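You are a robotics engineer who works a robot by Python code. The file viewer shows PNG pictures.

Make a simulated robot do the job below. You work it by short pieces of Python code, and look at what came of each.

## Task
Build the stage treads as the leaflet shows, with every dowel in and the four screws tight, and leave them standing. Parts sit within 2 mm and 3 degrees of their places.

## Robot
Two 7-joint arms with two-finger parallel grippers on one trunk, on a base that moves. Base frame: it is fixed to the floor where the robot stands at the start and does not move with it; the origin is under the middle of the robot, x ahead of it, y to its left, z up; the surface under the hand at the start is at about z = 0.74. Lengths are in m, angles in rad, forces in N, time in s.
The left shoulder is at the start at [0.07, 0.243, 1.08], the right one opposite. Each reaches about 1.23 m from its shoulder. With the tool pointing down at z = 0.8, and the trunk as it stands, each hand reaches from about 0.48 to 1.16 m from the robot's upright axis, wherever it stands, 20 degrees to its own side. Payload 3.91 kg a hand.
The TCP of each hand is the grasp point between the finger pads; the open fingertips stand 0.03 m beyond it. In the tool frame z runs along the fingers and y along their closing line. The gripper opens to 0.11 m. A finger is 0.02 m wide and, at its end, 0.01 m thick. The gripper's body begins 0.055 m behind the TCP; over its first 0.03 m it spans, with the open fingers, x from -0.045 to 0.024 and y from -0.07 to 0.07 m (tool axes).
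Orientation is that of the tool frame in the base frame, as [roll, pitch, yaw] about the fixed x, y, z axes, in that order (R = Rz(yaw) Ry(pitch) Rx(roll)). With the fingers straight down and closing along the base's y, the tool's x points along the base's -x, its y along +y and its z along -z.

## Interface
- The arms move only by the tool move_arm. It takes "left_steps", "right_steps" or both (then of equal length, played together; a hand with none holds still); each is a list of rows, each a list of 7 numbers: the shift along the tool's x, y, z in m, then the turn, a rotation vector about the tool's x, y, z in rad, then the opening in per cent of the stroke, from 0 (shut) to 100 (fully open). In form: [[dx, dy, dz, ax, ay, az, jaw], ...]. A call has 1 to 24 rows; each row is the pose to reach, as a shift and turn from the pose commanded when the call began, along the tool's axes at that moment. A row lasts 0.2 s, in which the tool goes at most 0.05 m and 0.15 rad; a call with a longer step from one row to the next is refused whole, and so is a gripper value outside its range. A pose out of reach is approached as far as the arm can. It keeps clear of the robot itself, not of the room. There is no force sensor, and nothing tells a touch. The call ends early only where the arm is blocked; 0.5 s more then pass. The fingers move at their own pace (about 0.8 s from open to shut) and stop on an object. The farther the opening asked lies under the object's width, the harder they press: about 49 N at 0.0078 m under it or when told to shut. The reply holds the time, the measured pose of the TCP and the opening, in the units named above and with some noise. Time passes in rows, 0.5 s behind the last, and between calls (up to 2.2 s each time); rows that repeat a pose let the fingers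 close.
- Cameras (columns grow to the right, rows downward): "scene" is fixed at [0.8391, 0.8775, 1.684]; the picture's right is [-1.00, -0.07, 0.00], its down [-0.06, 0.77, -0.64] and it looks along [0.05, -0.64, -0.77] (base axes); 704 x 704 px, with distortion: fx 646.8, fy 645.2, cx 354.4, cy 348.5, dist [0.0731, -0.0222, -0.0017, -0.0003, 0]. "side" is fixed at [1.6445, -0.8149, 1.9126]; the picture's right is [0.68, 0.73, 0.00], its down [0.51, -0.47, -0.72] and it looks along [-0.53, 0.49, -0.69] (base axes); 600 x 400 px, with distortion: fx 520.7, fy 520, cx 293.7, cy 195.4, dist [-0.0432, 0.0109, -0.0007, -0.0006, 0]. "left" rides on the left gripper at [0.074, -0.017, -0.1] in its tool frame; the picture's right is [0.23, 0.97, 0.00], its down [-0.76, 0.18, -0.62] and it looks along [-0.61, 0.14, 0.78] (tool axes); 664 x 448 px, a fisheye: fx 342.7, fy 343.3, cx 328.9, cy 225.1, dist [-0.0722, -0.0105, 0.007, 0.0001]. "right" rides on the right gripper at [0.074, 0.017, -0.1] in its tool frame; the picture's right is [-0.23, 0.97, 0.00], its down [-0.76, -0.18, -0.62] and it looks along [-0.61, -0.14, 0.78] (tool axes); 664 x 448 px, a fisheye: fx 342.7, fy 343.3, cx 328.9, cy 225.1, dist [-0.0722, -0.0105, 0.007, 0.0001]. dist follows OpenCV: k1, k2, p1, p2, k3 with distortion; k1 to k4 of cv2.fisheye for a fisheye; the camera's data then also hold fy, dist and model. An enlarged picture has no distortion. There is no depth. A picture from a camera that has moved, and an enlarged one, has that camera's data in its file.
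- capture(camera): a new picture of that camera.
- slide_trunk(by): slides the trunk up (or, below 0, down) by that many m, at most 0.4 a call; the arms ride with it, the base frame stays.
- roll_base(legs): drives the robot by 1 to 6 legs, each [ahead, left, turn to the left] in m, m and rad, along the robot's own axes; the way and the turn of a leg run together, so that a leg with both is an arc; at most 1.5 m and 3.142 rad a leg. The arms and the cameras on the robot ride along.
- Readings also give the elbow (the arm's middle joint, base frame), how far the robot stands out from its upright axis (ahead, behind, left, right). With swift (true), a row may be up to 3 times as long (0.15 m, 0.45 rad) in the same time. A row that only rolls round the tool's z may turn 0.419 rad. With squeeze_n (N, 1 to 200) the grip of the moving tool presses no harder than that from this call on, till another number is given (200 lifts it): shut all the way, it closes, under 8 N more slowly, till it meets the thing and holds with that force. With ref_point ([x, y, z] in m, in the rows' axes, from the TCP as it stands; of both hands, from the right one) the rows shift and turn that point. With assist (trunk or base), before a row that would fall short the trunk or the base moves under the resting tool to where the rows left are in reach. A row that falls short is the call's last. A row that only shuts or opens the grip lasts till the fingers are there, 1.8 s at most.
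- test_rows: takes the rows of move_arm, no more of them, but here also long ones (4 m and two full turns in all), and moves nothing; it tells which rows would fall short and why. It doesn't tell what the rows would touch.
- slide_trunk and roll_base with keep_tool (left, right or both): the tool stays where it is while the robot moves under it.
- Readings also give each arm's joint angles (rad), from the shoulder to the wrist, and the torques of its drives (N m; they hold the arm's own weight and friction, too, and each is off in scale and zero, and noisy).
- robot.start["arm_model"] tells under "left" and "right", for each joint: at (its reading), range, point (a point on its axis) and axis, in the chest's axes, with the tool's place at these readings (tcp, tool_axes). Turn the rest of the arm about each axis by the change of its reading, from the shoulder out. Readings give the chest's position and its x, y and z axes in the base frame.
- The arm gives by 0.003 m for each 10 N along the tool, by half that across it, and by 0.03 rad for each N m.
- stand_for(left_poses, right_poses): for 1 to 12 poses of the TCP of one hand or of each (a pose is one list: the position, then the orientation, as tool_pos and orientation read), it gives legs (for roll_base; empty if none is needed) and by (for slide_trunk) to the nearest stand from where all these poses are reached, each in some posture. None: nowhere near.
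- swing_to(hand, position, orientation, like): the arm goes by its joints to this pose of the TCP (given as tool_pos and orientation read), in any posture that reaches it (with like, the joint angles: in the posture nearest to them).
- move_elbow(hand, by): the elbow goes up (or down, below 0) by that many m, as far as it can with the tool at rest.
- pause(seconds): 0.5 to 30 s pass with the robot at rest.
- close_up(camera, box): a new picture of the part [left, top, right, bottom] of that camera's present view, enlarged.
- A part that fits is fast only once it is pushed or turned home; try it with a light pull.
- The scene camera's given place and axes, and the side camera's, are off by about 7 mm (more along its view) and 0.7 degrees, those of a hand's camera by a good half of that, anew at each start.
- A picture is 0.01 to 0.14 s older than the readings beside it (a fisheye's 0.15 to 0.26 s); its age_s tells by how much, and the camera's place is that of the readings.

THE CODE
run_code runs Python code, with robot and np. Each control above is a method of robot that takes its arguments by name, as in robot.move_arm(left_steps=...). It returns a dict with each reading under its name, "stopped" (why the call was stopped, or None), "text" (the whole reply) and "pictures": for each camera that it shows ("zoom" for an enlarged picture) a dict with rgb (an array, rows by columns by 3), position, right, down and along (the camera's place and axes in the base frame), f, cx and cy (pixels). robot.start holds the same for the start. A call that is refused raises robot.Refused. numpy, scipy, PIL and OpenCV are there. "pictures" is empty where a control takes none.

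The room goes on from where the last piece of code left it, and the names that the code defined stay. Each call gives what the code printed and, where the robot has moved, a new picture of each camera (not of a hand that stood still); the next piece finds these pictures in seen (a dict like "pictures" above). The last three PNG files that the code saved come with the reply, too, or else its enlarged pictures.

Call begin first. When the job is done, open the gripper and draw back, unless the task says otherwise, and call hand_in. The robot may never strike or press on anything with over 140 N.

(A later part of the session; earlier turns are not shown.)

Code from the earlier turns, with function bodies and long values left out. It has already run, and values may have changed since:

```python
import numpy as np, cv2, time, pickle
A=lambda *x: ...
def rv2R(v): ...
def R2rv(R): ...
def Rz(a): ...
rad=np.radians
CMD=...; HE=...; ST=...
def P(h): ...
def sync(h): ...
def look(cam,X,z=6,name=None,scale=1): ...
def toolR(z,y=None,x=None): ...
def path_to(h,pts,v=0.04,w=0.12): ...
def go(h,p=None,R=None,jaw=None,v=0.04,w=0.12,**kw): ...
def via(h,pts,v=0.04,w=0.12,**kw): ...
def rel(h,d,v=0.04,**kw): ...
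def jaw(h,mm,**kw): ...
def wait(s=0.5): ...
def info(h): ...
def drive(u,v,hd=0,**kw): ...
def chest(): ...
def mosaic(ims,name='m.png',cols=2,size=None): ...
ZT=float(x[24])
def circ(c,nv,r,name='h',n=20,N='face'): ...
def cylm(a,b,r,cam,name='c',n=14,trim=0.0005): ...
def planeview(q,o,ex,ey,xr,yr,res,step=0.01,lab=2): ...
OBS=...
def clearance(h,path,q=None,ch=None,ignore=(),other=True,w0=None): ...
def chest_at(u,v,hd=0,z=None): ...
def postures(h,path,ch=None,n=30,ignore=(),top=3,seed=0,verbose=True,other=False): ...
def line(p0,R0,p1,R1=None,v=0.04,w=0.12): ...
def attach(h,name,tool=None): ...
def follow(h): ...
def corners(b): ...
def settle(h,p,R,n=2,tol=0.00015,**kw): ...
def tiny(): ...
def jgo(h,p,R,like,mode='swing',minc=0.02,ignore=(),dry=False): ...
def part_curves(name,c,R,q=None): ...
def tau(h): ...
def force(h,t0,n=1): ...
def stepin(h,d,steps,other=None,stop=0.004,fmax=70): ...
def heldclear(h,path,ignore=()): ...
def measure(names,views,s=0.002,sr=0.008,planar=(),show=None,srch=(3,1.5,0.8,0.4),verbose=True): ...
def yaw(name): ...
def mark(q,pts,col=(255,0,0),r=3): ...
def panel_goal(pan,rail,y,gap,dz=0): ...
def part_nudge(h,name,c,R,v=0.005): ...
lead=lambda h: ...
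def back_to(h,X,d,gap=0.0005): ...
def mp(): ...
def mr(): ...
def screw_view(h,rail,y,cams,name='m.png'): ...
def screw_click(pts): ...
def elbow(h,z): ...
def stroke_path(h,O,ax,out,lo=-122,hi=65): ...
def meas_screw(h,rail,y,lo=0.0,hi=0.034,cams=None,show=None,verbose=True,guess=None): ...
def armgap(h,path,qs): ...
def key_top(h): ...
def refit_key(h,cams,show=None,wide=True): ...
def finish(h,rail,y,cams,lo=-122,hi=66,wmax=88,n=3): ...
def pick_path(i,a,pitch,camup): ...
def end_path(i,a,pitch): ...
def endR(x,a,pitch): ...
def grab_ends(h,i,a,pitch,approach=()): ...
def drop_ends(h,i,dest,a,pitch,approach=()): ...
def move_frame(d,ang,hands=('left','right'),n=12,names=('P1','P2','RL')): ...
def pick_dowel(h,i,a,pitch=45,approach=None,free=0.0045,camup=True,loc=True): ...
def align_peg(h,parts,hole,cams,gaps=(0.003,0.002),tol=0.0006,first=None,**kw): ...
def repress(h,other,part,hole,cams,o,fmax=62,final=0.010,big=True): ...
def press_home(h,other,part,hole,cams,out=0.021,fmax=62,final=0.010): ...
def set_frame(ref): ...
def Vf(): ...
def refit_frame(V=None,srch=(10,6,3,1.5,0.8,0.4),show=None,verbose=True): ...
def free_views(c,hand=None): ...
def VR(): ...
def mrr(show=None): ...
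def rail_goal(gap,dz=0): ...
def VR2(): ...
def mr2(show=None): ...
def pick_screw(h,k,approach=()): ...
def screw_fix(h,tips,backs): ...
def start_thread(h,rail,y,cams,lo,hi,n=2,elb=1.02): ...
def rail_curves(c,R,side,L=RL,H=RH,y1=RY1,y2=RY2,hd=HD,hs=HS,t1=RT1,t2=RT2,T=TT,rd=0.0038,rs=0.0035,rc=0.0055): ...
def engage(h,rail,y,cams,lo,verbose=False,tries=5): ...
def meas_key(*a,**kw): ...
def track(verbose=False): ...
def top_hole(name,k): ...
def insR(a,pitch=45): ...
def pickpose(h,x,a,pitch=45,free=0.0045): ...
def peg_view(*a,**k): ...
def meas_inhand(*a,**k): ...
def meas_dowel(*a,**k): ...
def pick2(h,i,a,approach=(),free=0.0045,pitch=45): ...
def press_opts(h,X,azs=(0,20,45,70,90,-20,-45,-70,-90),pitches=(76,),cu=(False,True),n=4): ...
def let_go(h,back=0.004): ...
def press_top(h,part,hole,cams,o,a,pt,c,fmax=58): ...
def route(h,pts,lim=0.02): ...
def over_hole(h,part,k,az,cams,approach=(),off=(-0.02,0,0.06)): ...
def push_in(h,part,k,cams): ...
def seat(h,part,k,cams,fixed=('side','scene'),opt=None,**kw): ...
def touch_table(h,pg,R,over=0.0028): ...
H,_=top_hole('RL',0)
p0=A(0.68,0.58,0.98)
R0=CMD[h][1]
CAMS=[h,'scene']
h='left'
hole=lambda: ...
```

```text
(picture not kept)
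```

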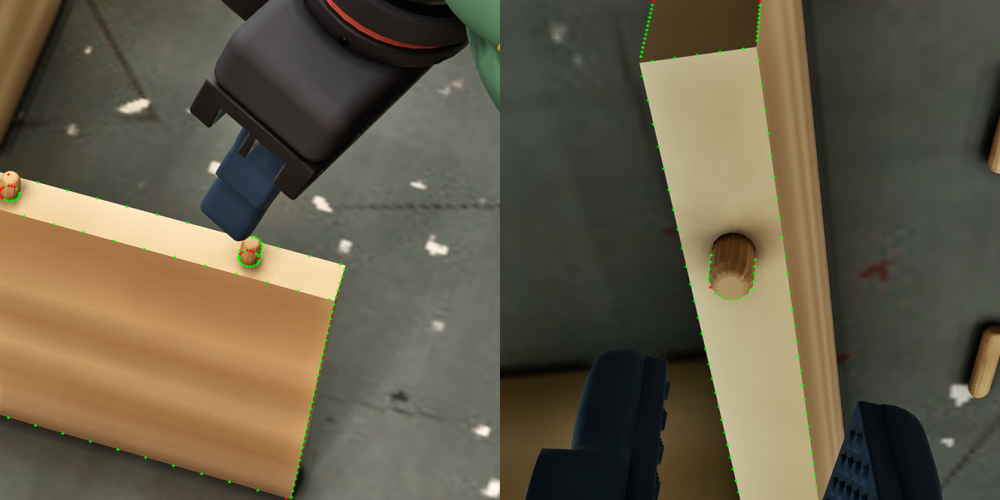

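```python
tiny()
s=open('lib4.py').read(); i=s.rindex('def press_top'); j=s.index('def route',i)
s=s[i:j].replace("stop=0.03,","stop=0.0245,"); exec(s); open('lib4.py','a').write(s)
h='left'
via(h,[(P(h)+A(-0.02,0.02,0.08),None),(A(0.56,0.45,1.05),None)]); wait(0.6)
V=[look('scene',OBS['T1'][0]+A(0.03,0.02,0),1.9),look('side',OBS['T1'][0],5)]
measure(['T1','T2'],V,planar=['T1','T2'],show='m.png'); print(OBS['T1'],OBS['T2'])
c,R,d=OBS['T1']; a=yaw('T1'); E=c-R[:,0]*d[0]/2; print('end',E, corners(OBS['table'])[1::2])
for sx in (1,-1):
    Rg=toolR(R[:,0],x=R[:,1]*sx); print(sx); postures(h,line(E-R[:,0]*0.1,Rg,E-R[:,0]*0.008)+line(E,Rg,E-R[:,0]*0.06)+line(E,Rg,E+A(-0.02,0,0.2)),ignore=['T1','T2'],top=4)
```

```text
inl [(195, 232), (104, 178)] | d [0.3, 0.3, 0.0, 0.0, 0.0, -1.0] [0.0, -0.5, 0.0, 0.0, 0.0, 0.3] | sd [0.11, 0.11, 0.01] [0.14, 0.09, 0.01]
(array([0.7066, 0.7377, 0.7664]), array([[ 0.9639,  0.2664,  0.    ],
       [-0.2664,  0.9639,  0.    ],
       [ 0.    ,  0.    ,  1.    ]]), (0.359, 0.18, 0.018)) (array([0.761 , 0.7852, 0.7484]), array([[ 0.9643,  0.2647,  0.    ],
       [-0.2647,  0.9643,  0.    ],
       [ 0.    ,  0.    ,  1.    ]]), (0.359, 0.18, 0.018))
end [0.5335 0.7855 0.7664] [[ 0.5073 -0.4653  0.7394]
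 [ 0.5288  1.0195  0.7394]
 [ 1.2072 -0.4755  0.7394]
 [ 1.2287  1.0093  0.7394]]
1
 1.62 [ 0.67  1.64 -1.69  1.58  1.22  1.06 -1.35] -> [ 0.78  1.89 -1.47  1.83  1.14  0.75 -1.19] marg 0.68 j2 j6 0.75 clr 0.140 self 0.27 jump 0.13
 1.62 [ 0.55  1.64 -1.58  1.58 -1.91 -1.07  1.79] -> [ 0.66  1.89 -1.39  1.83 -1.96 -0.79  1.93] marg 0.67 j2 j6 0.79 clr 0.139 self 0.27 jump 0.13
 1.62 [ 0.15  1.64 -1.21  1.58 -1.88 -1.1   1.78] -> [ 0.24  1.94 -1.12  1.83 -1.8  -0.94  1.87] marg 0.63 j2 j6 0.94 clr 0.139 self 0.26 jump 0.13
 1.61 [ 1.09  1.65 -2.08  1.58  1.18  1.03 -1.34] -> [ 1.19  1.89 -1.75  1.83  0.96  0.63 -1.08] marg 0.49 j3 j6 0.63 clr 0.140 self 0.27 jump 0.12
-1
 1.65 [ 0.11  0.22  1.17  1.58  1.52 -1.46  0.26] -> [ 0.2   0.33  1.09  1.83  1.43 -1.45  0.65] marg 0.54 j6 j6 1.41 clr 0.140 self 0.07 jump 0.07
 1.64 [-0.34  0.51  0.77  1.58  2.1  -0.93  0.12] -> [-0.43  0.72  0.83  1.83  2.02 -0.74  0.53] marg 0.68 j4 j6 0.74 clr 0.140 self 0.13 jump 0.08
 1.62 [-0.23  1.66 -0.87  1.58  1.3   1.13  1.76] -> [-0.13  2.03 -0.92  1.83  1.49  1.13  1.83] marg 0.53 j2 j6 1.01 clr 0.140 self 0.26 jump 0.12
 1.62 [ 0.77  1.64 -1.78  1.58  1.21  1.05  1.79] -> [ 0.88  1.88 -1.54  1.83  1.1   0.72  1.97] marg 0.68 j4 j6 0.72 clr 0.140 self 0.27 jump 0.13
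at 3651 s; pictures: scene, left, side, t.png, m.png
```

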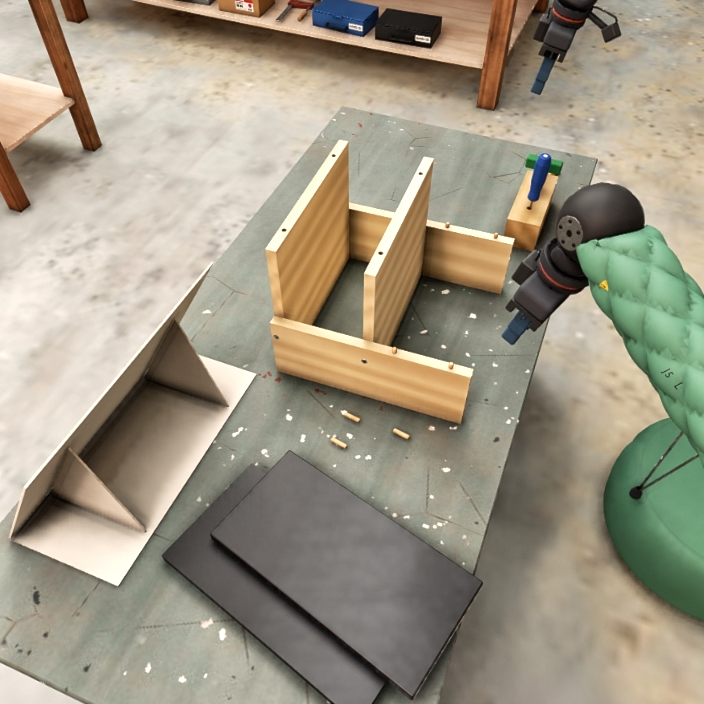

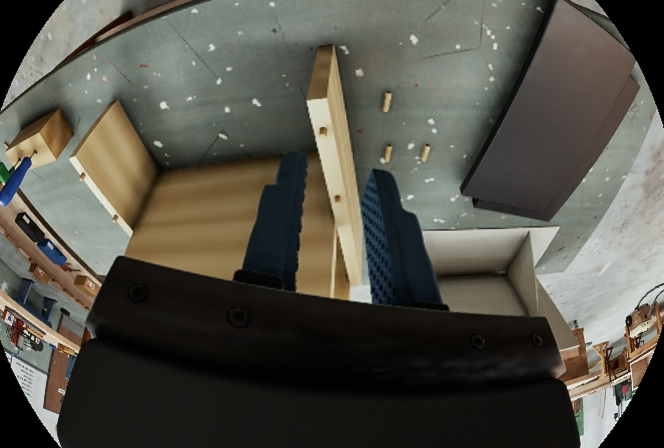

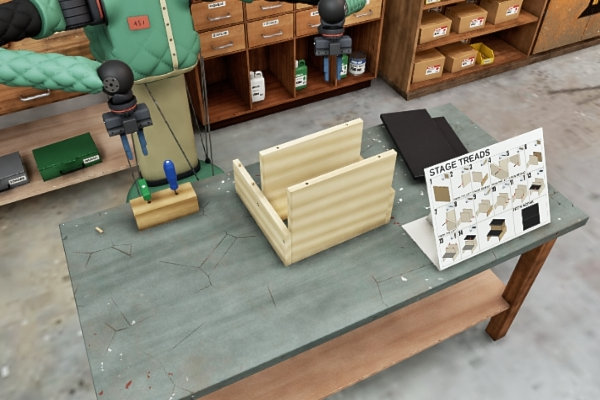

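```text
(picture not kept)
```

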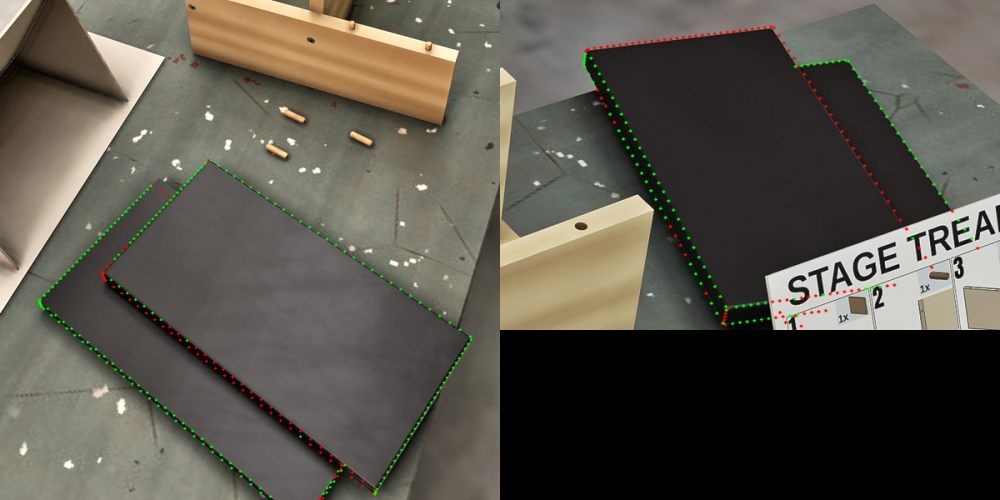

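```python
tiny()
info('right')
via('right',[(A(0.62,-0.26,1.14),None)])
drive(-0.04,0.27)
h='left'; info(h)
c,R,d=OBS['T1']; E=c-R[:,0]*d[0]/2; Rg=toolR(R[:,0],x=R[:,1])
o=postures(h,line(E-R[:,0]*0.08+A(0,0,0.15),Rg,E-R[:,0]*0.08)+line(E-R[:,0]*0.08,Rg,E-R[:,0]*0.008),ignore=['T1','T2'],top=4)
route(h,[(E-R[:,0]*0.06+A(0,0,0.22),None),(E-R[:,0]*0.06+A(0,0,0.15),Rg),(E-R[:,0]*0.07,Rg)])
```

```text
right p [ 0.6628 -0.2029  1.0567] z [ 0.175  0.004 -0.985] x [-0.985 -0.002 -0.175] w 28.1 err [-0.8  0.2  0.4] [-0.  1. -0.] q [ 1.94  0.89 -1.9   2.07 -1.56  1.35 -1.98] elb [ 0.38 -0.64  1.31]
base [-0.0426  0.2743 -0.0018]
left p [0.5565 0.72   1.0512] z [ 0.242 -0.083 -0.967] x [-0.905  0.34  -0.255] w 27.0 err [0. 0. 0.] [0. 0. 0.] q [ 0.52  1.31 -0.3   2.24  1.42 -1.65  0.38] elb [0.13 1.04 1.08]
 1.41 [ 0.66  1.75 -1.57  2.24  1.63  0.87 -1.98] -> [ 0.65  1.51 -1.6   2.03  1.64  0.9  -2.03] marg 0.26 j4 j6 0.87 clr 0.140 self 0.27 jump 0.06
 1.41 [ 0.9   1.76 -1.78  2.23 -1.53 -0.82  1.16] -> [ 0.88  1.51 -1.84  2.03 -1.49 -0.92  1.11] marg 0.26 j4 j6 0.82 clr 0.140 self 0.27 jump 0.06
 1.41 [ 0.21  1.77 -1.18  2.24  1.66  0.96 -1.98] -> [ 0.23  1.5  -1.15  2.03  1.62  0.87 -2.03] marg 0.26 j4 j6 0.87 clr 0.140 self 0.27 jump 0.07
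 1.41 [ 0.07  1.78 -1.06  2.23 -1.47 -0.99  1.17] -> [ 0.09  1.5  -1.01  2.03 -1.52 -0.86  1.11] marg 0.26 j4 j6 0.86 clr 0.140 self 0.27 jump 0.08
route {} [ 0.7   1.58 -1.74  2.07 -1.57 -0.98  1.15] marg 0.05 j6 0.61
at 3654 s; pictures: scene, right, left, side, t.png
```

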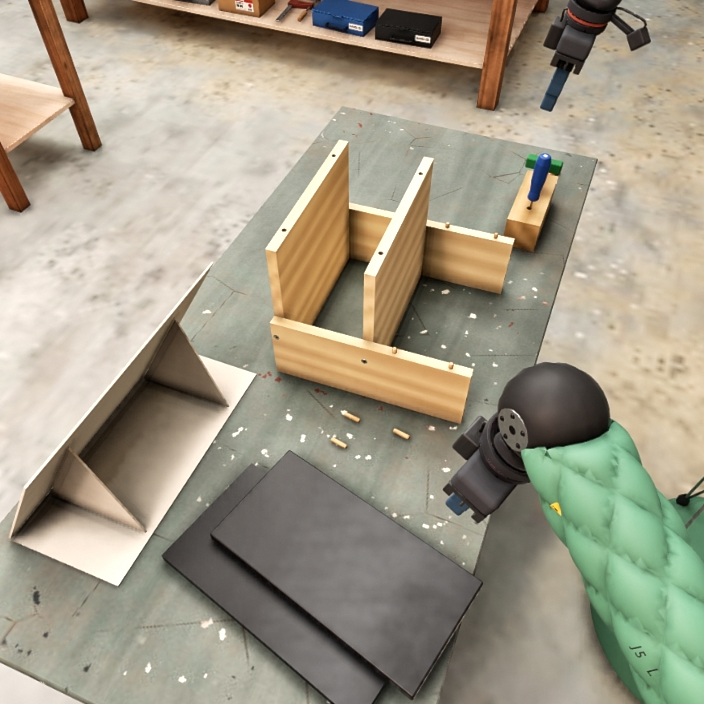

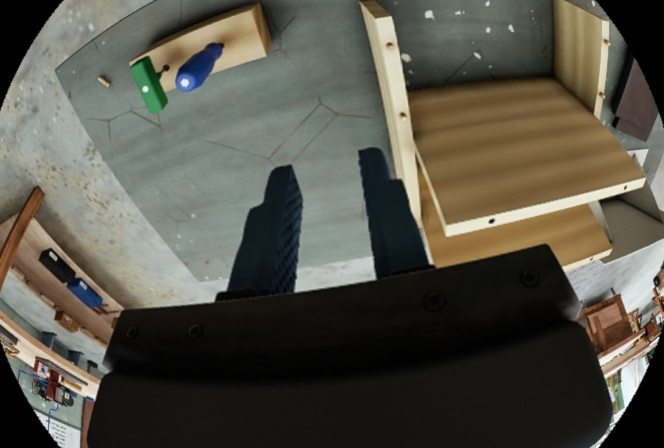

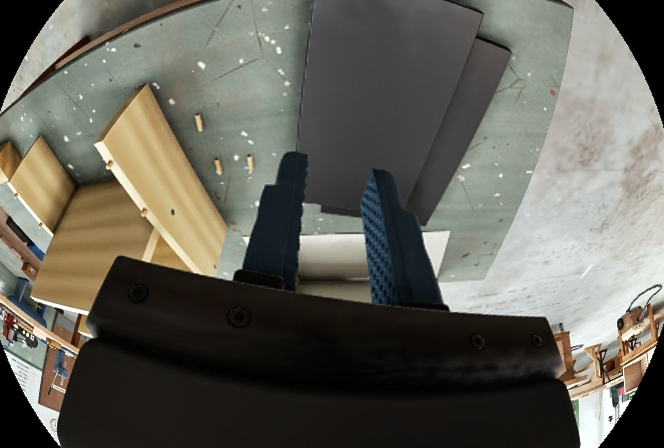

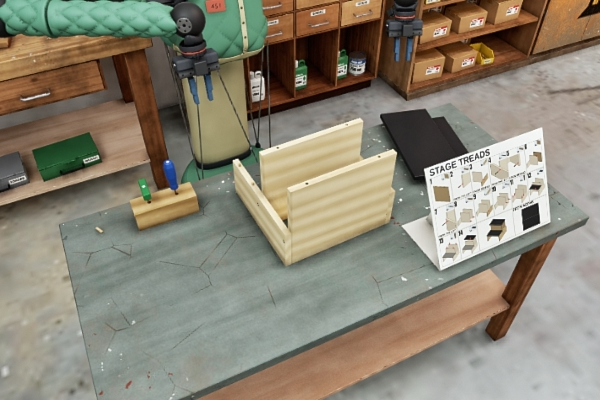

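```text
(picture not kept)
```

```python
tiny()
drive(-0.04,0.15)
h='left'
pf=E-R[:,0]*0.07+A(0,0,0.17); like=[0.8,1.76,-1.65,2.0,-1.7,-0.85,1.4]
jgo(h,pf,Rg,like,dry=True); jgo(h,pf,Rg,like,mode='swing'); info(h)
jaw(h,28); go(h,E-R[:,0]*0.075+A(0,0,0.002),Rg,v=0.03); sync(h); settle(h,E-R[:,0]*0.075+A(0,0,0.002),Rg,2); wait(0.6); info(h)
q=look(h,E,1.8); mosaic([(np.sqrt(q['rgb']/255.)*255).astype(np.uint8),look('scene',E,4)['rgb']],'m.png',2)
```

```text
base [-0.0404  0.1492 -0.0048]
[ 0.81  1.92 -1.6   2.11 -1.76 -0.77  1.56] 24 {}
left p [0.4649 0.8049 0.9358] z [ 0.964 -0.264  0.001] x [ 0.264  0.964 -0.001] w 27.0 err [-1.2  0.7 -0.6] [-1. -1.  2.] q [ 0.76  1.91 -1.57  2.11 -1.74 -0.79  1.54] elb [-0.06  0.92  1.3 ]
left p [0.4603 0.8039 0.7701] z [ 0.964 -0.265  0.005] x [0.265 0.964 0.002] w 27.9 err [0.7 1.  2.4] [-2. -3.  3.] q [ 0.64  1.66 -1.7   1.9  -1.74 -1.02  1.44] elb [0.03 0.94 1.2 ]
at 3666 s; pictures: scene, right, left, side, t.png, m.png
```

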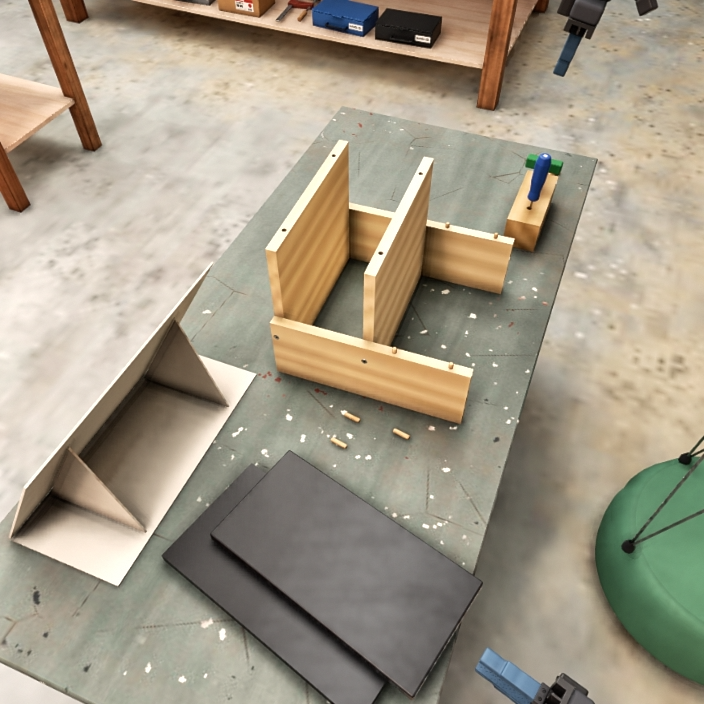

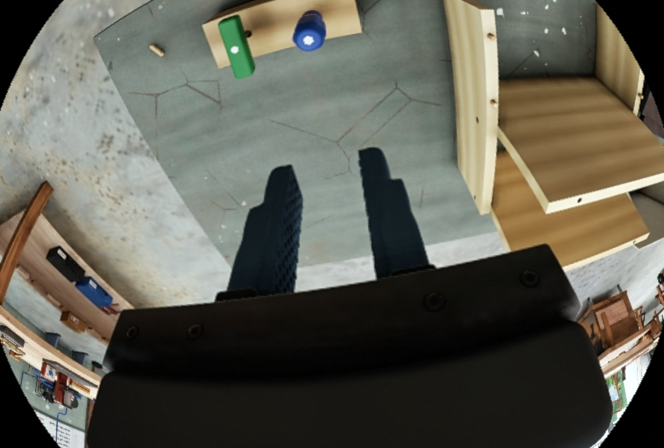

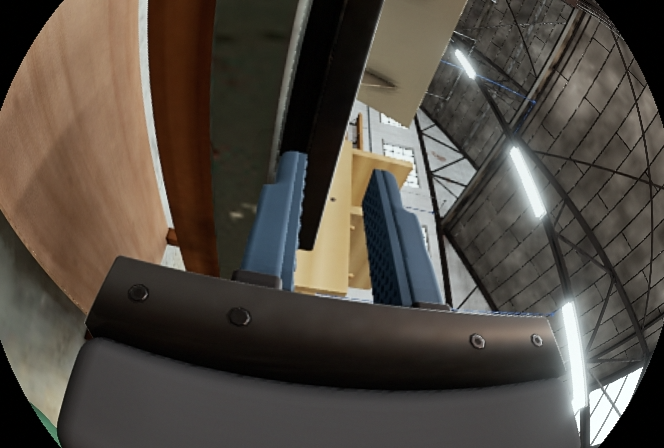

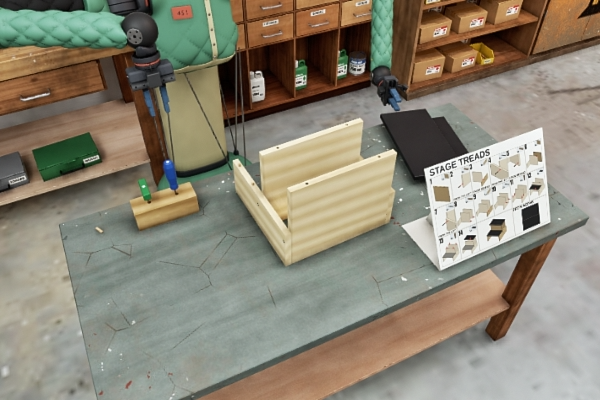

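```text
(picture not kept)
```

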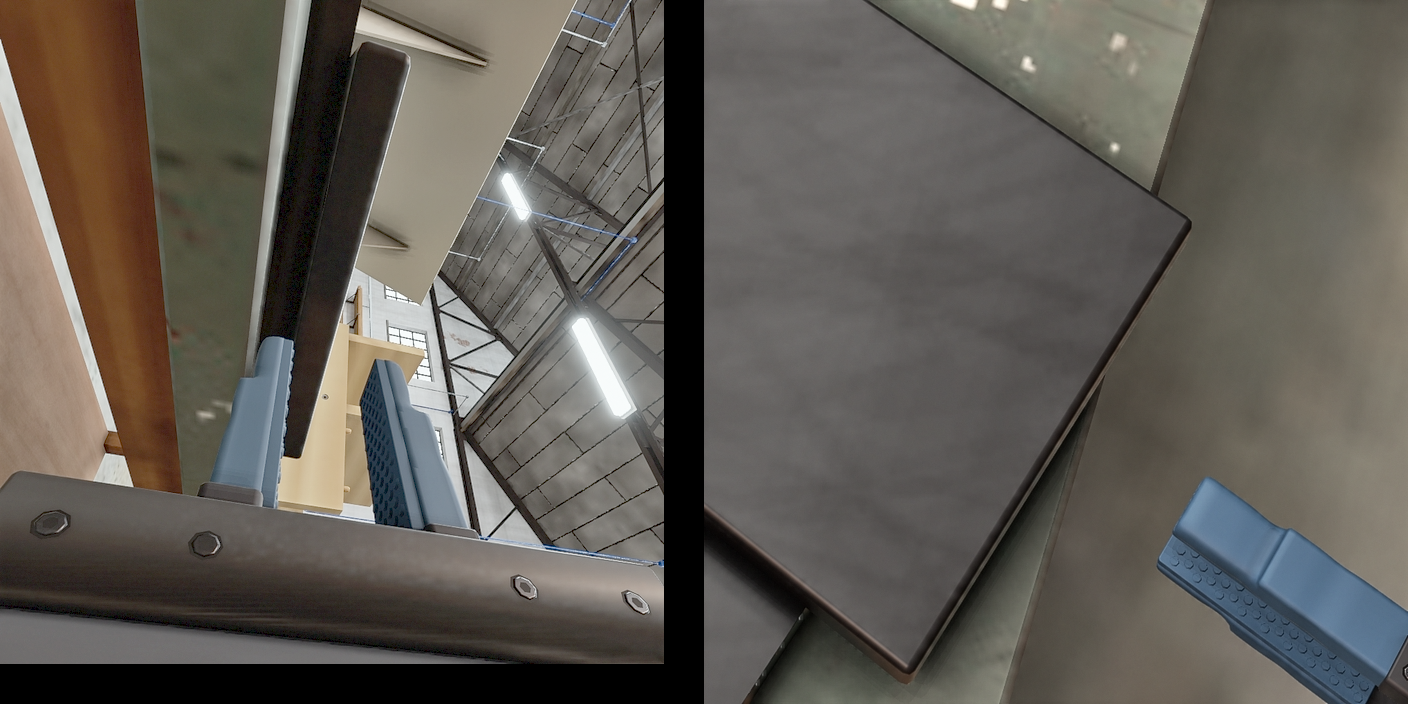

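```python
tiny()
h='left'; c,R,d=OBS['T1']; ax=R[:,0]
pg=E-ax*0.007-R[:,1]*0.015+A(0,0,0.0022)
go(h,CMD[h][0]+(pg-ax*0.035)-P(h),v=0.015,safe=False); settle(h,pg-ax*0.035,Rg,2); wait(0.6)
q=look(h,E,1.8); q['rgb']=(np.sqrt(q['rgb']/255.)*255).astype(np.uint8)
ln=lambda z,s:[E+ax*s+R[:,1]*t+A(0,0,z) for t in np.linspace(-0.09,0.09,19)]
im=mark(q,ln(0.009,0)+ln(-0.009,0),r=1); q2=dict(q,rgb=im)
im=mark(q2,[A(0.5073+0.0145*(v+0.4653),v,ZT) for v in np.linspace(0.7,0.9,21)],(0,255,0),r=1)
mosaic([im],'m.png',1,1000); info(h)
```

```text
left p [0.4893 0.782  0.7688] z [ 0.963 -0.271 -0.006] x [ 0.271  0.963 -0.003] w 27.9 err [1.9 0.3 4.2] [ 0.  2. -6.] q [ 0.66  1.62 -1.66  1.91 -1.71 -0.96  1.41] elb [0.04 0.94 1.19]
at 3669 s; pictures: scene, left, side, t.png, m.png
```

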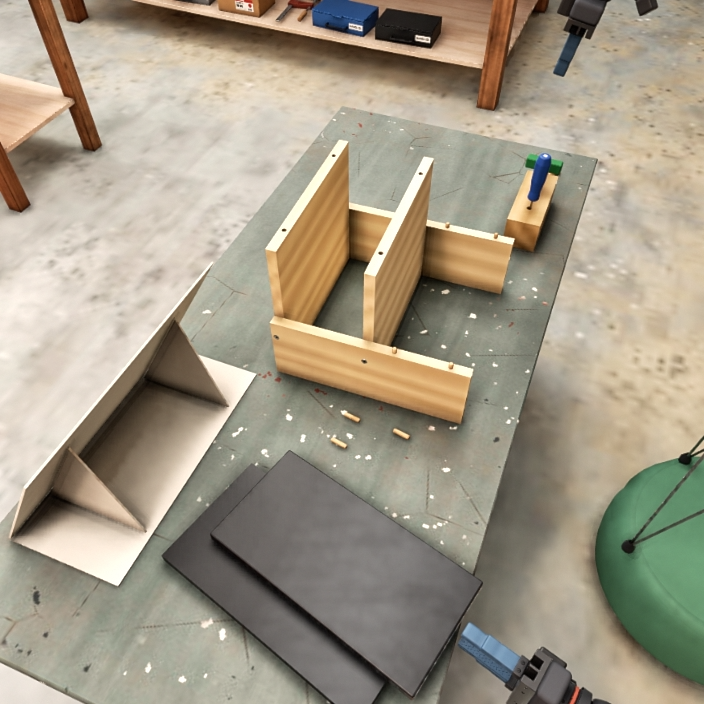

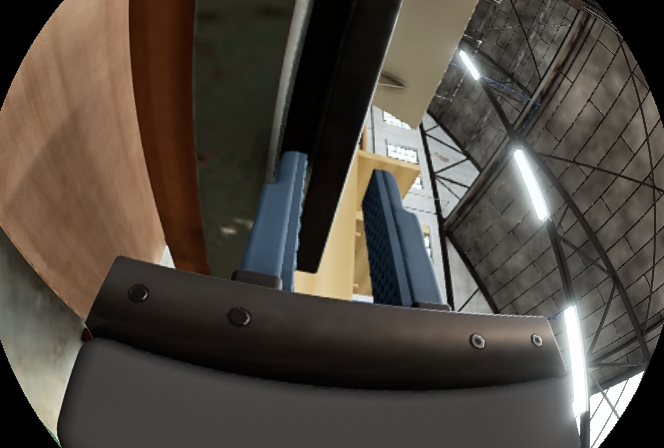

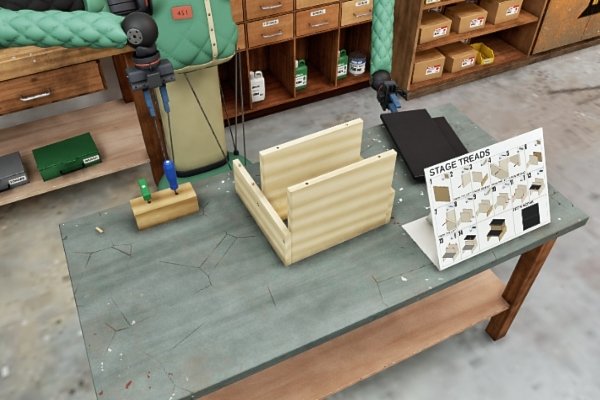

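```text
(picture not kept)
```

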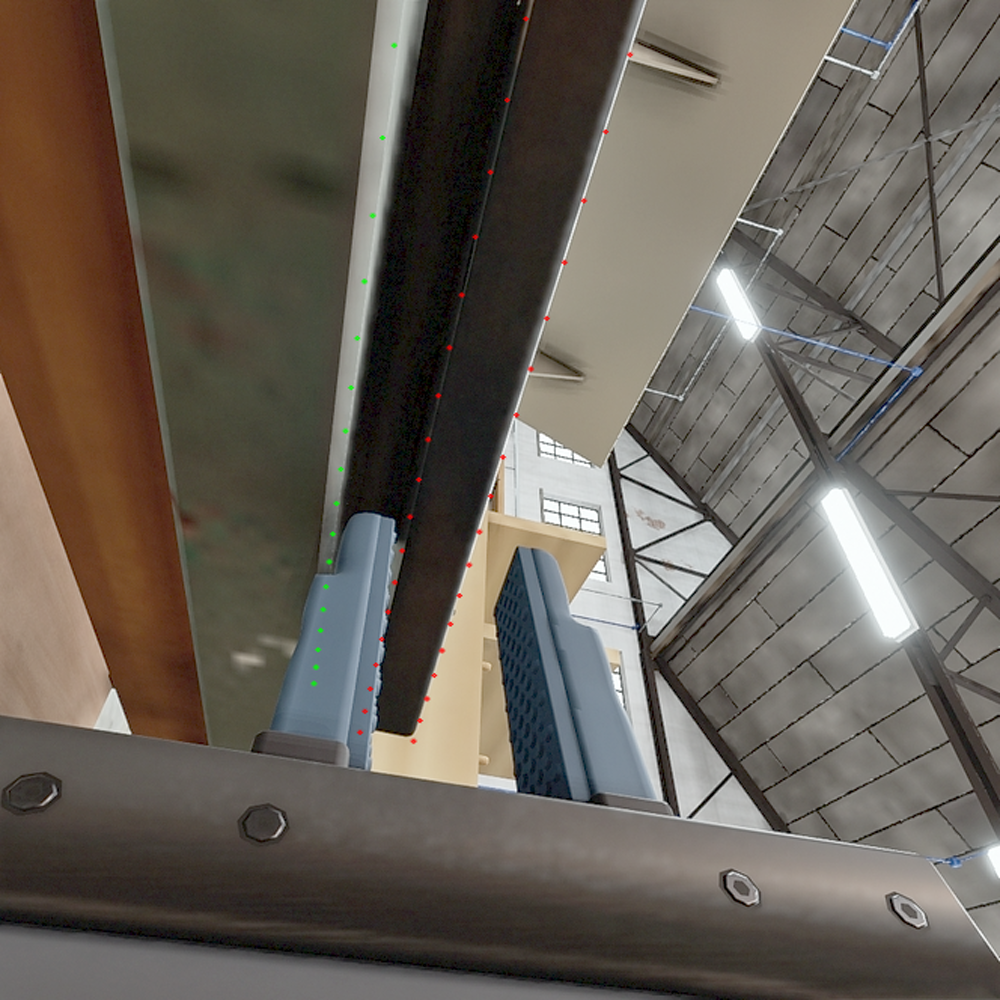

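```python
tiny()
h='left'
stepin(h,ax,[0.01,0.008,0.008,0.009],stop=0.005,fmax=15); settle(h,pg-A(0,0,0.001),Rg,1)
jaw(h,0,safe=False,squeeze_n=200); info(h); attach(h,'T1')
rel(h,-ax*0.075,v=0.012,safe=False); follow(h); jaw(h,34,safe=False); wait(0.6)
V=[look('scene',OBS['T1'][0]+A(0.03,0.02,0),1.9),look('side',OBS['T1'][0],5)]
OBS['T1']=(A(*OBS['T1'][0][:2],0.7664),Rz(yaw('T1')),OBS['T1'][2])
measure(['T1','T2'],V,planar=['T1','T2'],show='m.png',srch=(5,3,1.5,0.8,0.4)); print(OBS['T1'][0],yaw('T1'))
```

```text
cmd:adv 10.0:11.0(1N) 18.0:18.1(0N) 26.0:25.9(2N) 35.0:32.1(7N) lateral [ 0.5  1.7 -2.1]
left p [0.5237 0.7713 0.7678] z [ 0.965 -0.261 -0.   ] x [0.261 0.965 0.002] w 18.0 err [0.6 1.1 2.3] [3. 3. 3.] q [ 0.67  1.58 -1.62  1.88 -1.67 -0.92  1.38] elb [0.05 0.94 1.17]
inl [(155, 203), (140, 197)] | d [2.2, -3.0, 0.0, 0.0, 0.0, -2.4] [-0.2, 0.1, 0.0, 0.0, 0.0, 0.0] | sd [0.12, 0.11, 0.01] [0.14, 0.1, 0.01]
[0.6389 0.7532 0.7664] -0.2790811330502146
at 3678 s; pictures: scene, left, side, t.png, m.png
```

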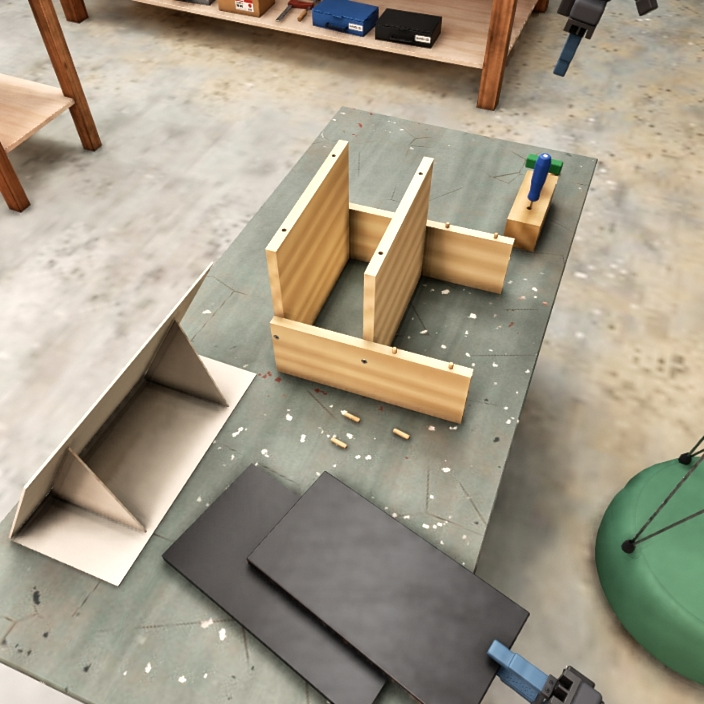

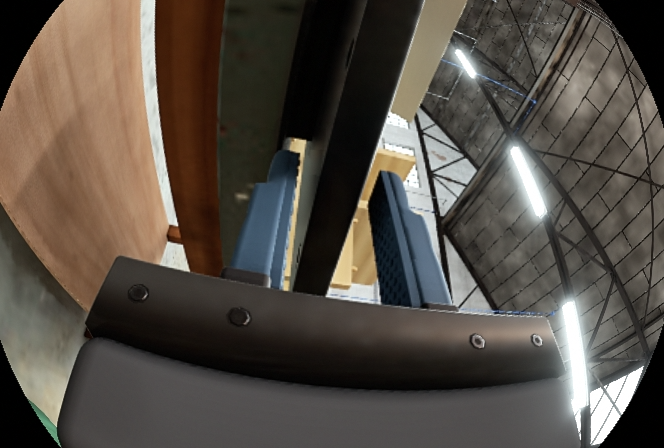

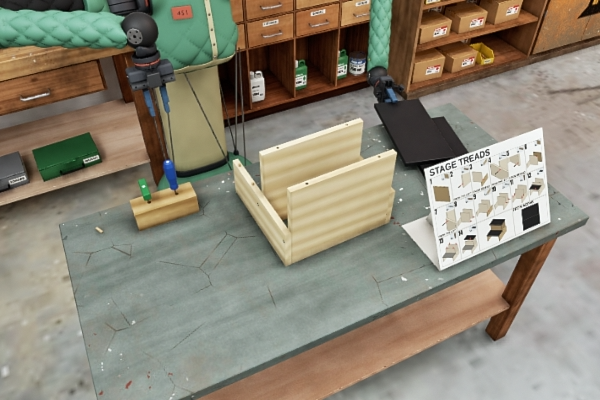

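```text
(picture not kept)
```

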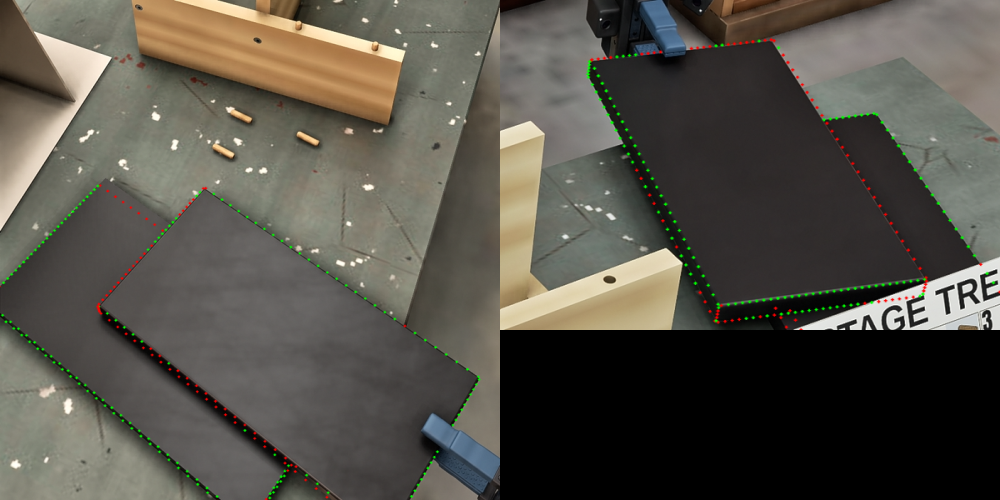

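```python
tiny()
h='left'; c,R,d=OBS['T1']; ax=R[:,0]; E=c-ax*d[0]/2
rel(h,-ax*0.04,v=0.015,safe=False); rel(h,A(0,0,-0.07)-R[:,1]*0.02,v=0.02); wait(0.8)
q=look(h,E+ax*0.03-A(0,0,0.009),1.5); qg=dict(q,rgb=((q['rgb']/255.)**0.45*255).astype(np.uint8))
im=planeview(qg,E-A(0,0,0.009),R[:,1],ax,(-0.11,0.11),(-0.02,0.16),0.00025,step=0.01)
mosaic([qg['rgb'],im],'m.png',2)
```

```text
at 3681 s; pictures: scene, left, side, t.png, m.png
```

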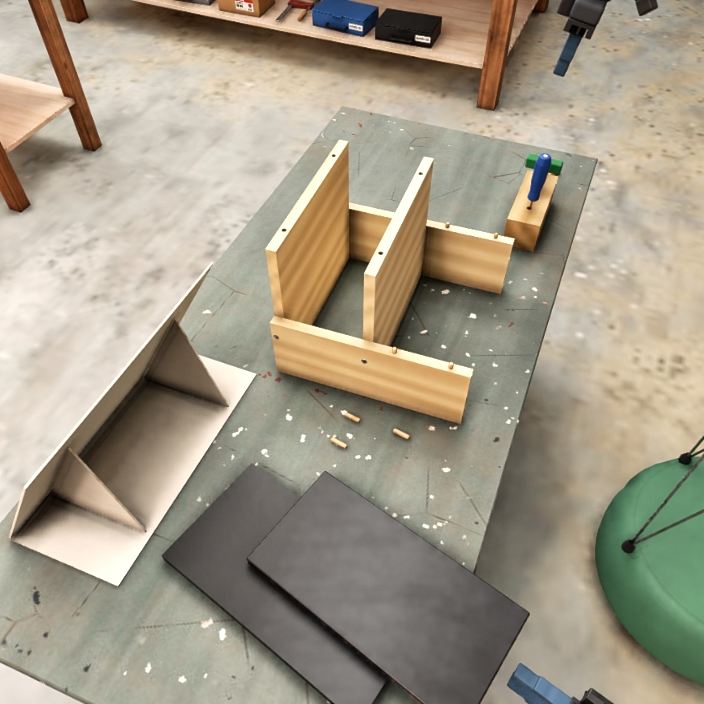

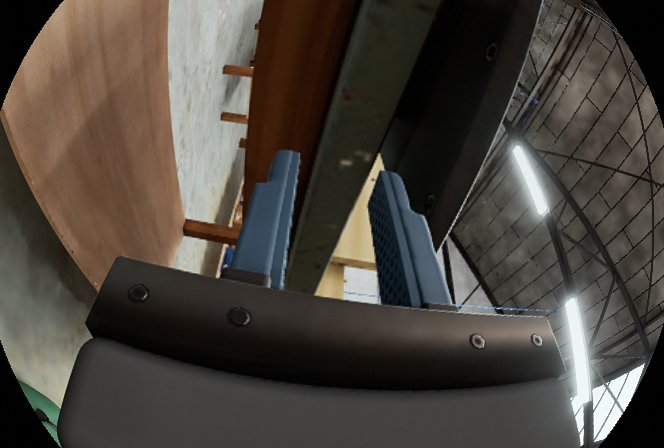

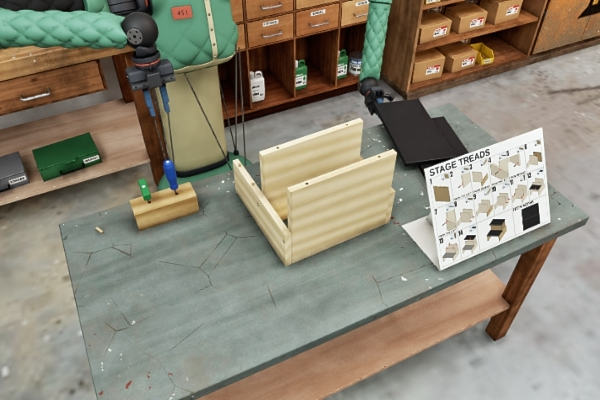

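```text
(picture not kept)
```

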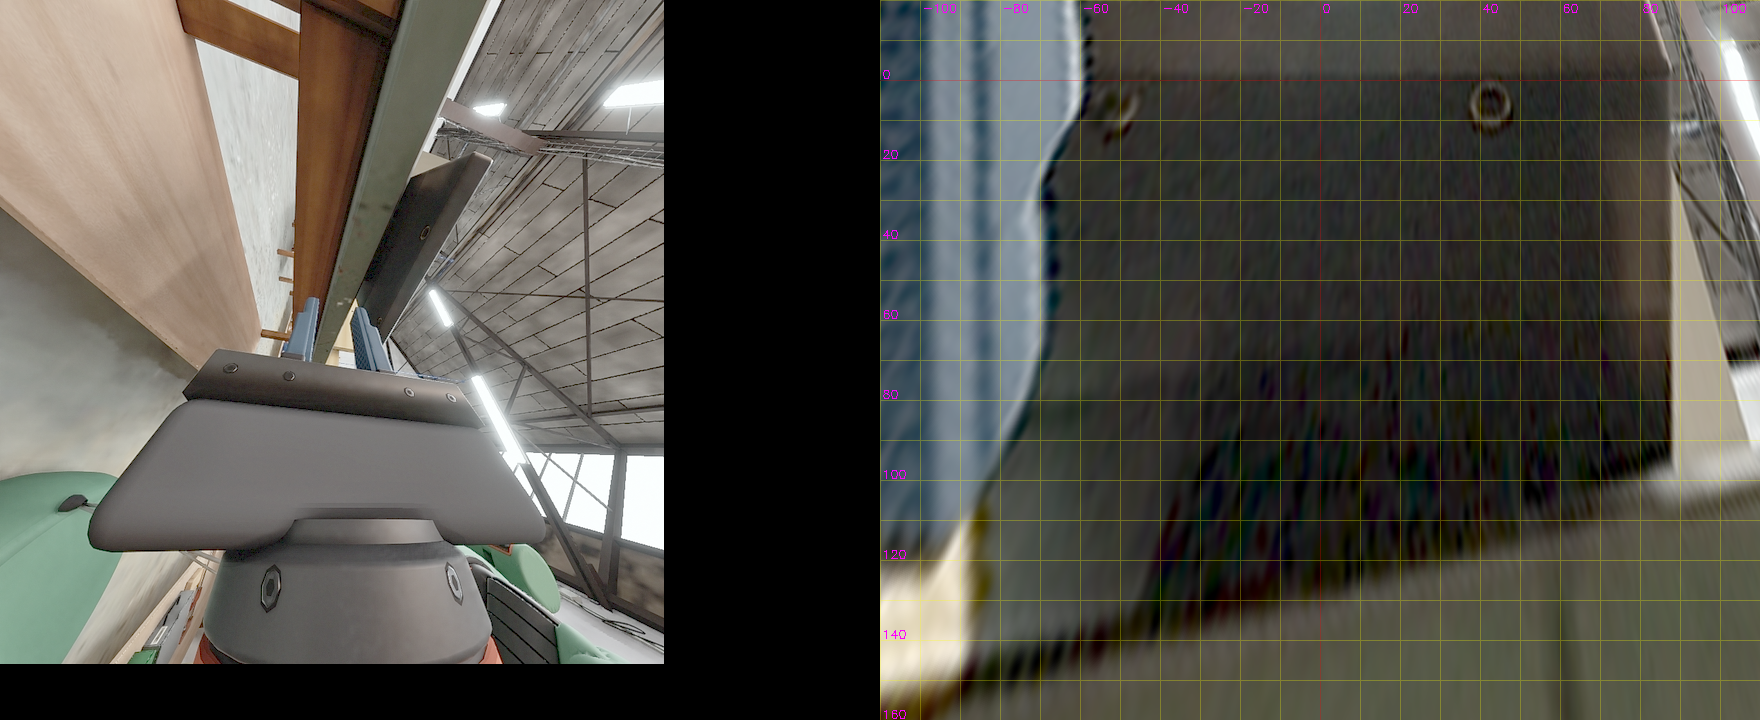

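```python
tiny()
h='left'; c,R,d=OBS['T1']; ax=R[:,0]; E=c-ax*(d[0]/2+0.002)-R[:,1]*0.001; Rg=toolR(ax,x=R[:,1])
pg=E+ax*0.045+A(0,0,0.002)
go(h,E-ax*0.05+A(0,0,0.002),Rg,jaw=28/1.1,v=0.02,safe=False); sync(h); settle(h,E-ax*0.04+A(0,0,0.002),Rg,2)
stepin(h,ax,[0.012,0.02,0.02],stop=0.005,fmax=15); settle(h,pg-ax*0.033,Rg,1); stepin(h,ax,[0.01,0.012,0.011],stop=0.005,fmax=15); settle(h,pg-A(0,0,0.001),Rg,1)
jaw(h,0,safe=False,squeeze_n=200); info(h); attach(h,'T1'); t0=tau(h)
rel(h,[0,0,0.03],v=0.008,safe=False); follow(h); info(h); print('load',force(h,t0))
rel(h,[0,0,0.07],v=0.02,safe=False); follow(h)
```

```text
cmd:adv 12.0:10.5(0N) 32.0:29.5(1N) 52.0:49.2(2N) lateral [0.1 0.2 1. ]
cmd:adv 10.0:10.8(1N) 22.0:21.7(2N) 33.0:32.9(4N) lateral [0.3 1.2 0.3]
left p [0.5077 0.7893 0.7681] z [ 0.962 -0.274  0.001] x [0.274 0.962 0.002] w 17.9 err [ 0.4 -2.7  0.2] [ 4. -3.  0.] q [ 0.67  1.6  -1.64  1.87 -1.72 -0.94  1.43] elb [0.05 0.94 1.18]
left p [0.5079 0.7899 0.7961] z [ 0.961 -0.275 -0.016] x [0.275 0.961 0.   ] w 17.9 err [ 0.6 -2.1 -1.8] [ 7. 13. -1.] q [ 0.68  1.65 -1.61  1.92 -1.71 -0.89  1.44] elb [0.03 0.94 1.2 ]
load [-6.0985  0.9604  8.1329]
at 3692 s; pictures: scene, left, side, t.png
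```

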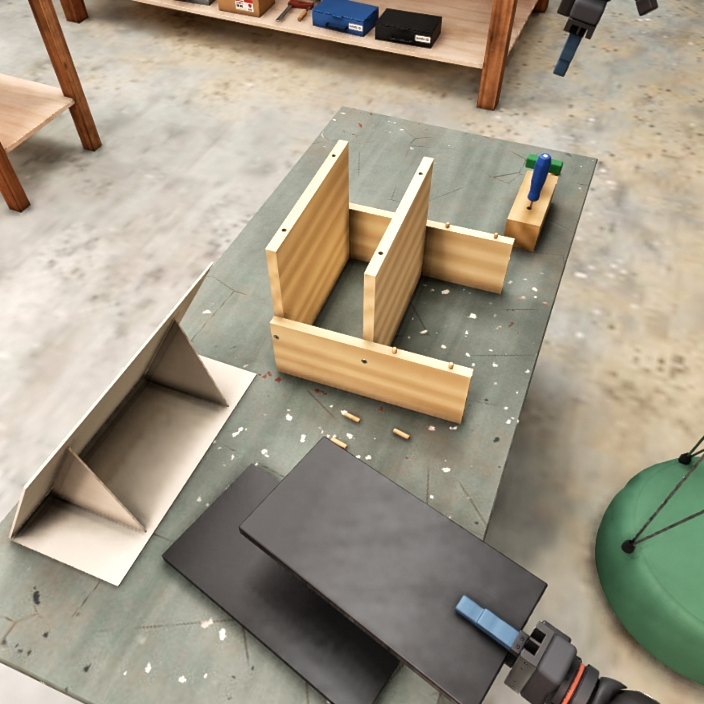

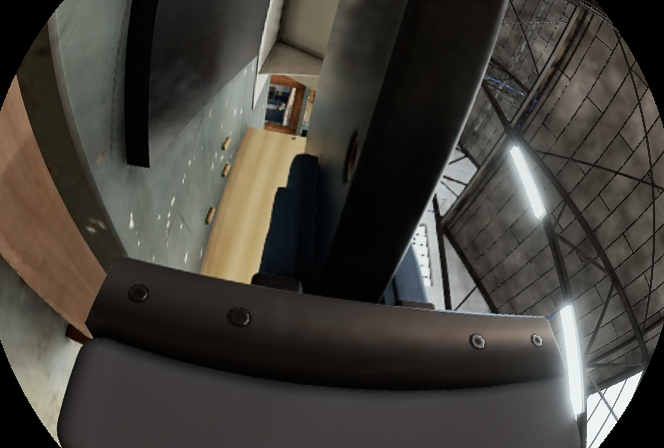

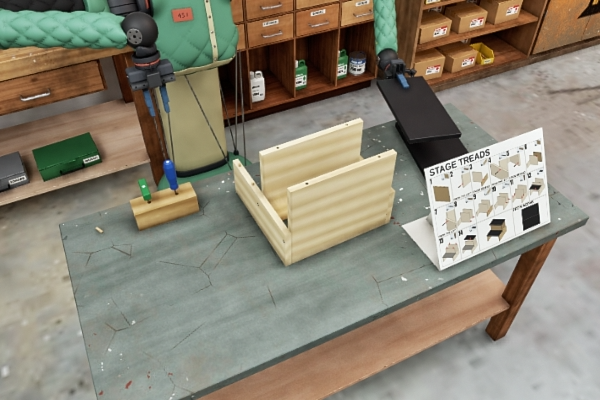

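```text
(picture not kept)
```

```python
tiny()
src='''
TR=0.0025; THOLE={}
def tread_curves(c,R,q,dim,holes=(),r=None,n=24):
    r=r or TR; cam=q['position']; hd=A(dim)/2-r; cv=[]
    for k in range(3):
        i,j=(k+1)%3,(k+2)%3
        for si in(-1,1):
            for sj in(-1,1):
                m=c+R[:,i]*si*hd[i]+R[:,j]*sj*hd[j]
                for s in cylm(m-R[:,k]*hd[k],m+R[:,k]*hd[k],r,cam,name='t',n=n if dim[k]>0.03 else 5,trim=0.002):
                    o=(s['P'][0]-m)@R; s['mask']=np.full(len(s['P']),(o[i]*si>=0) and (o[j]*sj>=0)); cv.append(s)
    for x,y in holes: cv.append(circ(c+R@A(x,y,-dim[2]/2),-R[:,2],0.0047,n=20))
    return cv
if '_part_curves' not in globals(): _part_curves=part_curves
def part_curves(name,c,R,q=None):
    if name[0]=='T' and q is not None: return tread_curves(c,R,q,OBS[name][2],THOLE.get(name,()),n=90 if q['cam'] in HE else 30)
    return _part_curves(name,c,R,q)
def gam(q,g=0.55): return dict({k:v for k,v in q.items() if k not in('_l','_g')},rgb=((q['rgb']/255.)**g*255).astype(np.uint8))
'''
exec(src); open('lib4.py','a').write(src)
h='left'; p0,R0=CMD[h][:2]
Rd=toolR([0,0,-1],x=R0[:,0]); Rh=toolR([0,0,-1],x=[-1,0,0]); ph=A(0.66,0.27,1.24)
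R45=R0@rv2R(R2rv(R0.T@Rd)*0.5)
pts=[(A(0.54,0.76,0.98),None),(A(0.60,0.72,1.12),R45),(A(0.64,0.66,1.2),Rd),(A(0.65,0.56,1.24),Rh),(ph,Rh)]
path=path_to(h,pts,0.03,0.1); print({k:v for k,v in heldclear(h,path).items() if v[0]<0.08})
for z in (None,1.33,1.42):
    ch=chest_at(-0.04,0.149,0,z); w,qs=clearance(h,path,ch=ch,ignore=['T1']); qs=np.array(qs); print(z,{k:v for k,v in w.items() if v[0]<0.03},qs[-1].round(2),np.abs(qs).max(0).round(2),np.abs(qs[:,5]).min())
print(ST['trunk travel left (down, up)'],chest()[0])
cb=ph-A(0,0,0.1345); pr=cb-A(0.09-0.04,0,0); Rf=toolR([1,0,0],x=[0,-1,0])
# top face +v at hand-over, up afterwards; right tool y points to the underside
Rr=toolR([1,0,0],y=[0,-1,0]); print(Rr[:,0])
pf=A(0.64,0.25,0.895)
for z in (None,1.33):
    ch=chest_at(-0.04,0.149,0,z); print(z)
    postures('right',line(pr-A(0.08,0,0),Rr,pr)+line(pr,Rr,pr-A(0.02,0,0),Rf)+line(pr,Rf,pf),ch,ignore=['T1'],top=3)
```

```text
{'P2': (0.0363, 49), 'RL': (0.053, 44)}
None {('ik', 'fail'): (-1, 49)} [-0.4   2.52  0.36  1.98 -0.19  0.81  2.95] [0.83 2.52 1.53 2.19 1.7  1.16 2.95] 0.004274614143617767
1.33 {('ik', 'fail'): (-1, 49)} [-0.58  2.52  0.32  2.06 -0.18  0.56  2.95] [0.82 2.52 1.65 2.14 1.72 0.93 2.95] 0.0006550129525888324
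1.42 {('ik', 'fail'): (-1, 49)} [-0.72  2.52  0.33  2.07 -0.19  0.42  2.95] [0.84 2.52 1.72 2.09 1.73 1.04 2.95] 0.03581396414907202
[-0.639, 0.301] [-0.0308  0.1559  1.1864]
[-0.  0.  1.]
None
 1.24 [ 2.43 -0.25 -2.37  2.27  0.71 -1.64 -0.37] -> [ 1.77 -0.   -2.38  2.05  0.14 -1.9   0.87] marg 0.10 j6 j6 1.59 clr 0.124 self 0.09 jump 0.08
 1.17 [ 2.17 -0.02 -2.21  2.27  0.51 -1.86 -0.68] -> [ 1.67  0.09 -2.29  2.05  0.02 -1.91  0.72] marg 0.05 j6 j6 1.79 clr 0.124 self 0.19 jump 0.13
 0.99 [ 0.76  0.13 -1.12  2.27 -0.66 -1.71 -2.25] -> [ 0.21  0.05 -0.81  2.05 -0.96 -1.03 -0.68] marg 0.23 j4 j6 1.03 clr 0.037 self 0.03 jump 0.09
1.33
 1.35 [ 0.91  0.3  -1.5   2.17 -0.65 -1.77 -1.81] -> [ 0.44  0.3  -1.2   1.85 -1.   -1.25 -0.16] marg 0.21 j6 j6 1.25 clr 0.100 self 0.12 jump 0.09
 1.18 [ 0.88  0.29 -1.46  2.17  2.47  1.75  1.3 ] -> [ 0.38  0.27 -1.14  1.85  2.11  1.21  2.95] marg 0.05 j7 j6 1.21 clr 0.099 self 0.11 jump 0.09
 1.10 [ 0.51  0.2  -1.15  2.17 -0.86 -1.48 -2.12] -> [ 0.11  0.09 -0.82  1.85 -1.18 -0.89 -0.37] marg 0.32 j4 j6 0.89 clr 0.124 self 0.01 jump 0.09
at 3692 s; pictures: t.png
```

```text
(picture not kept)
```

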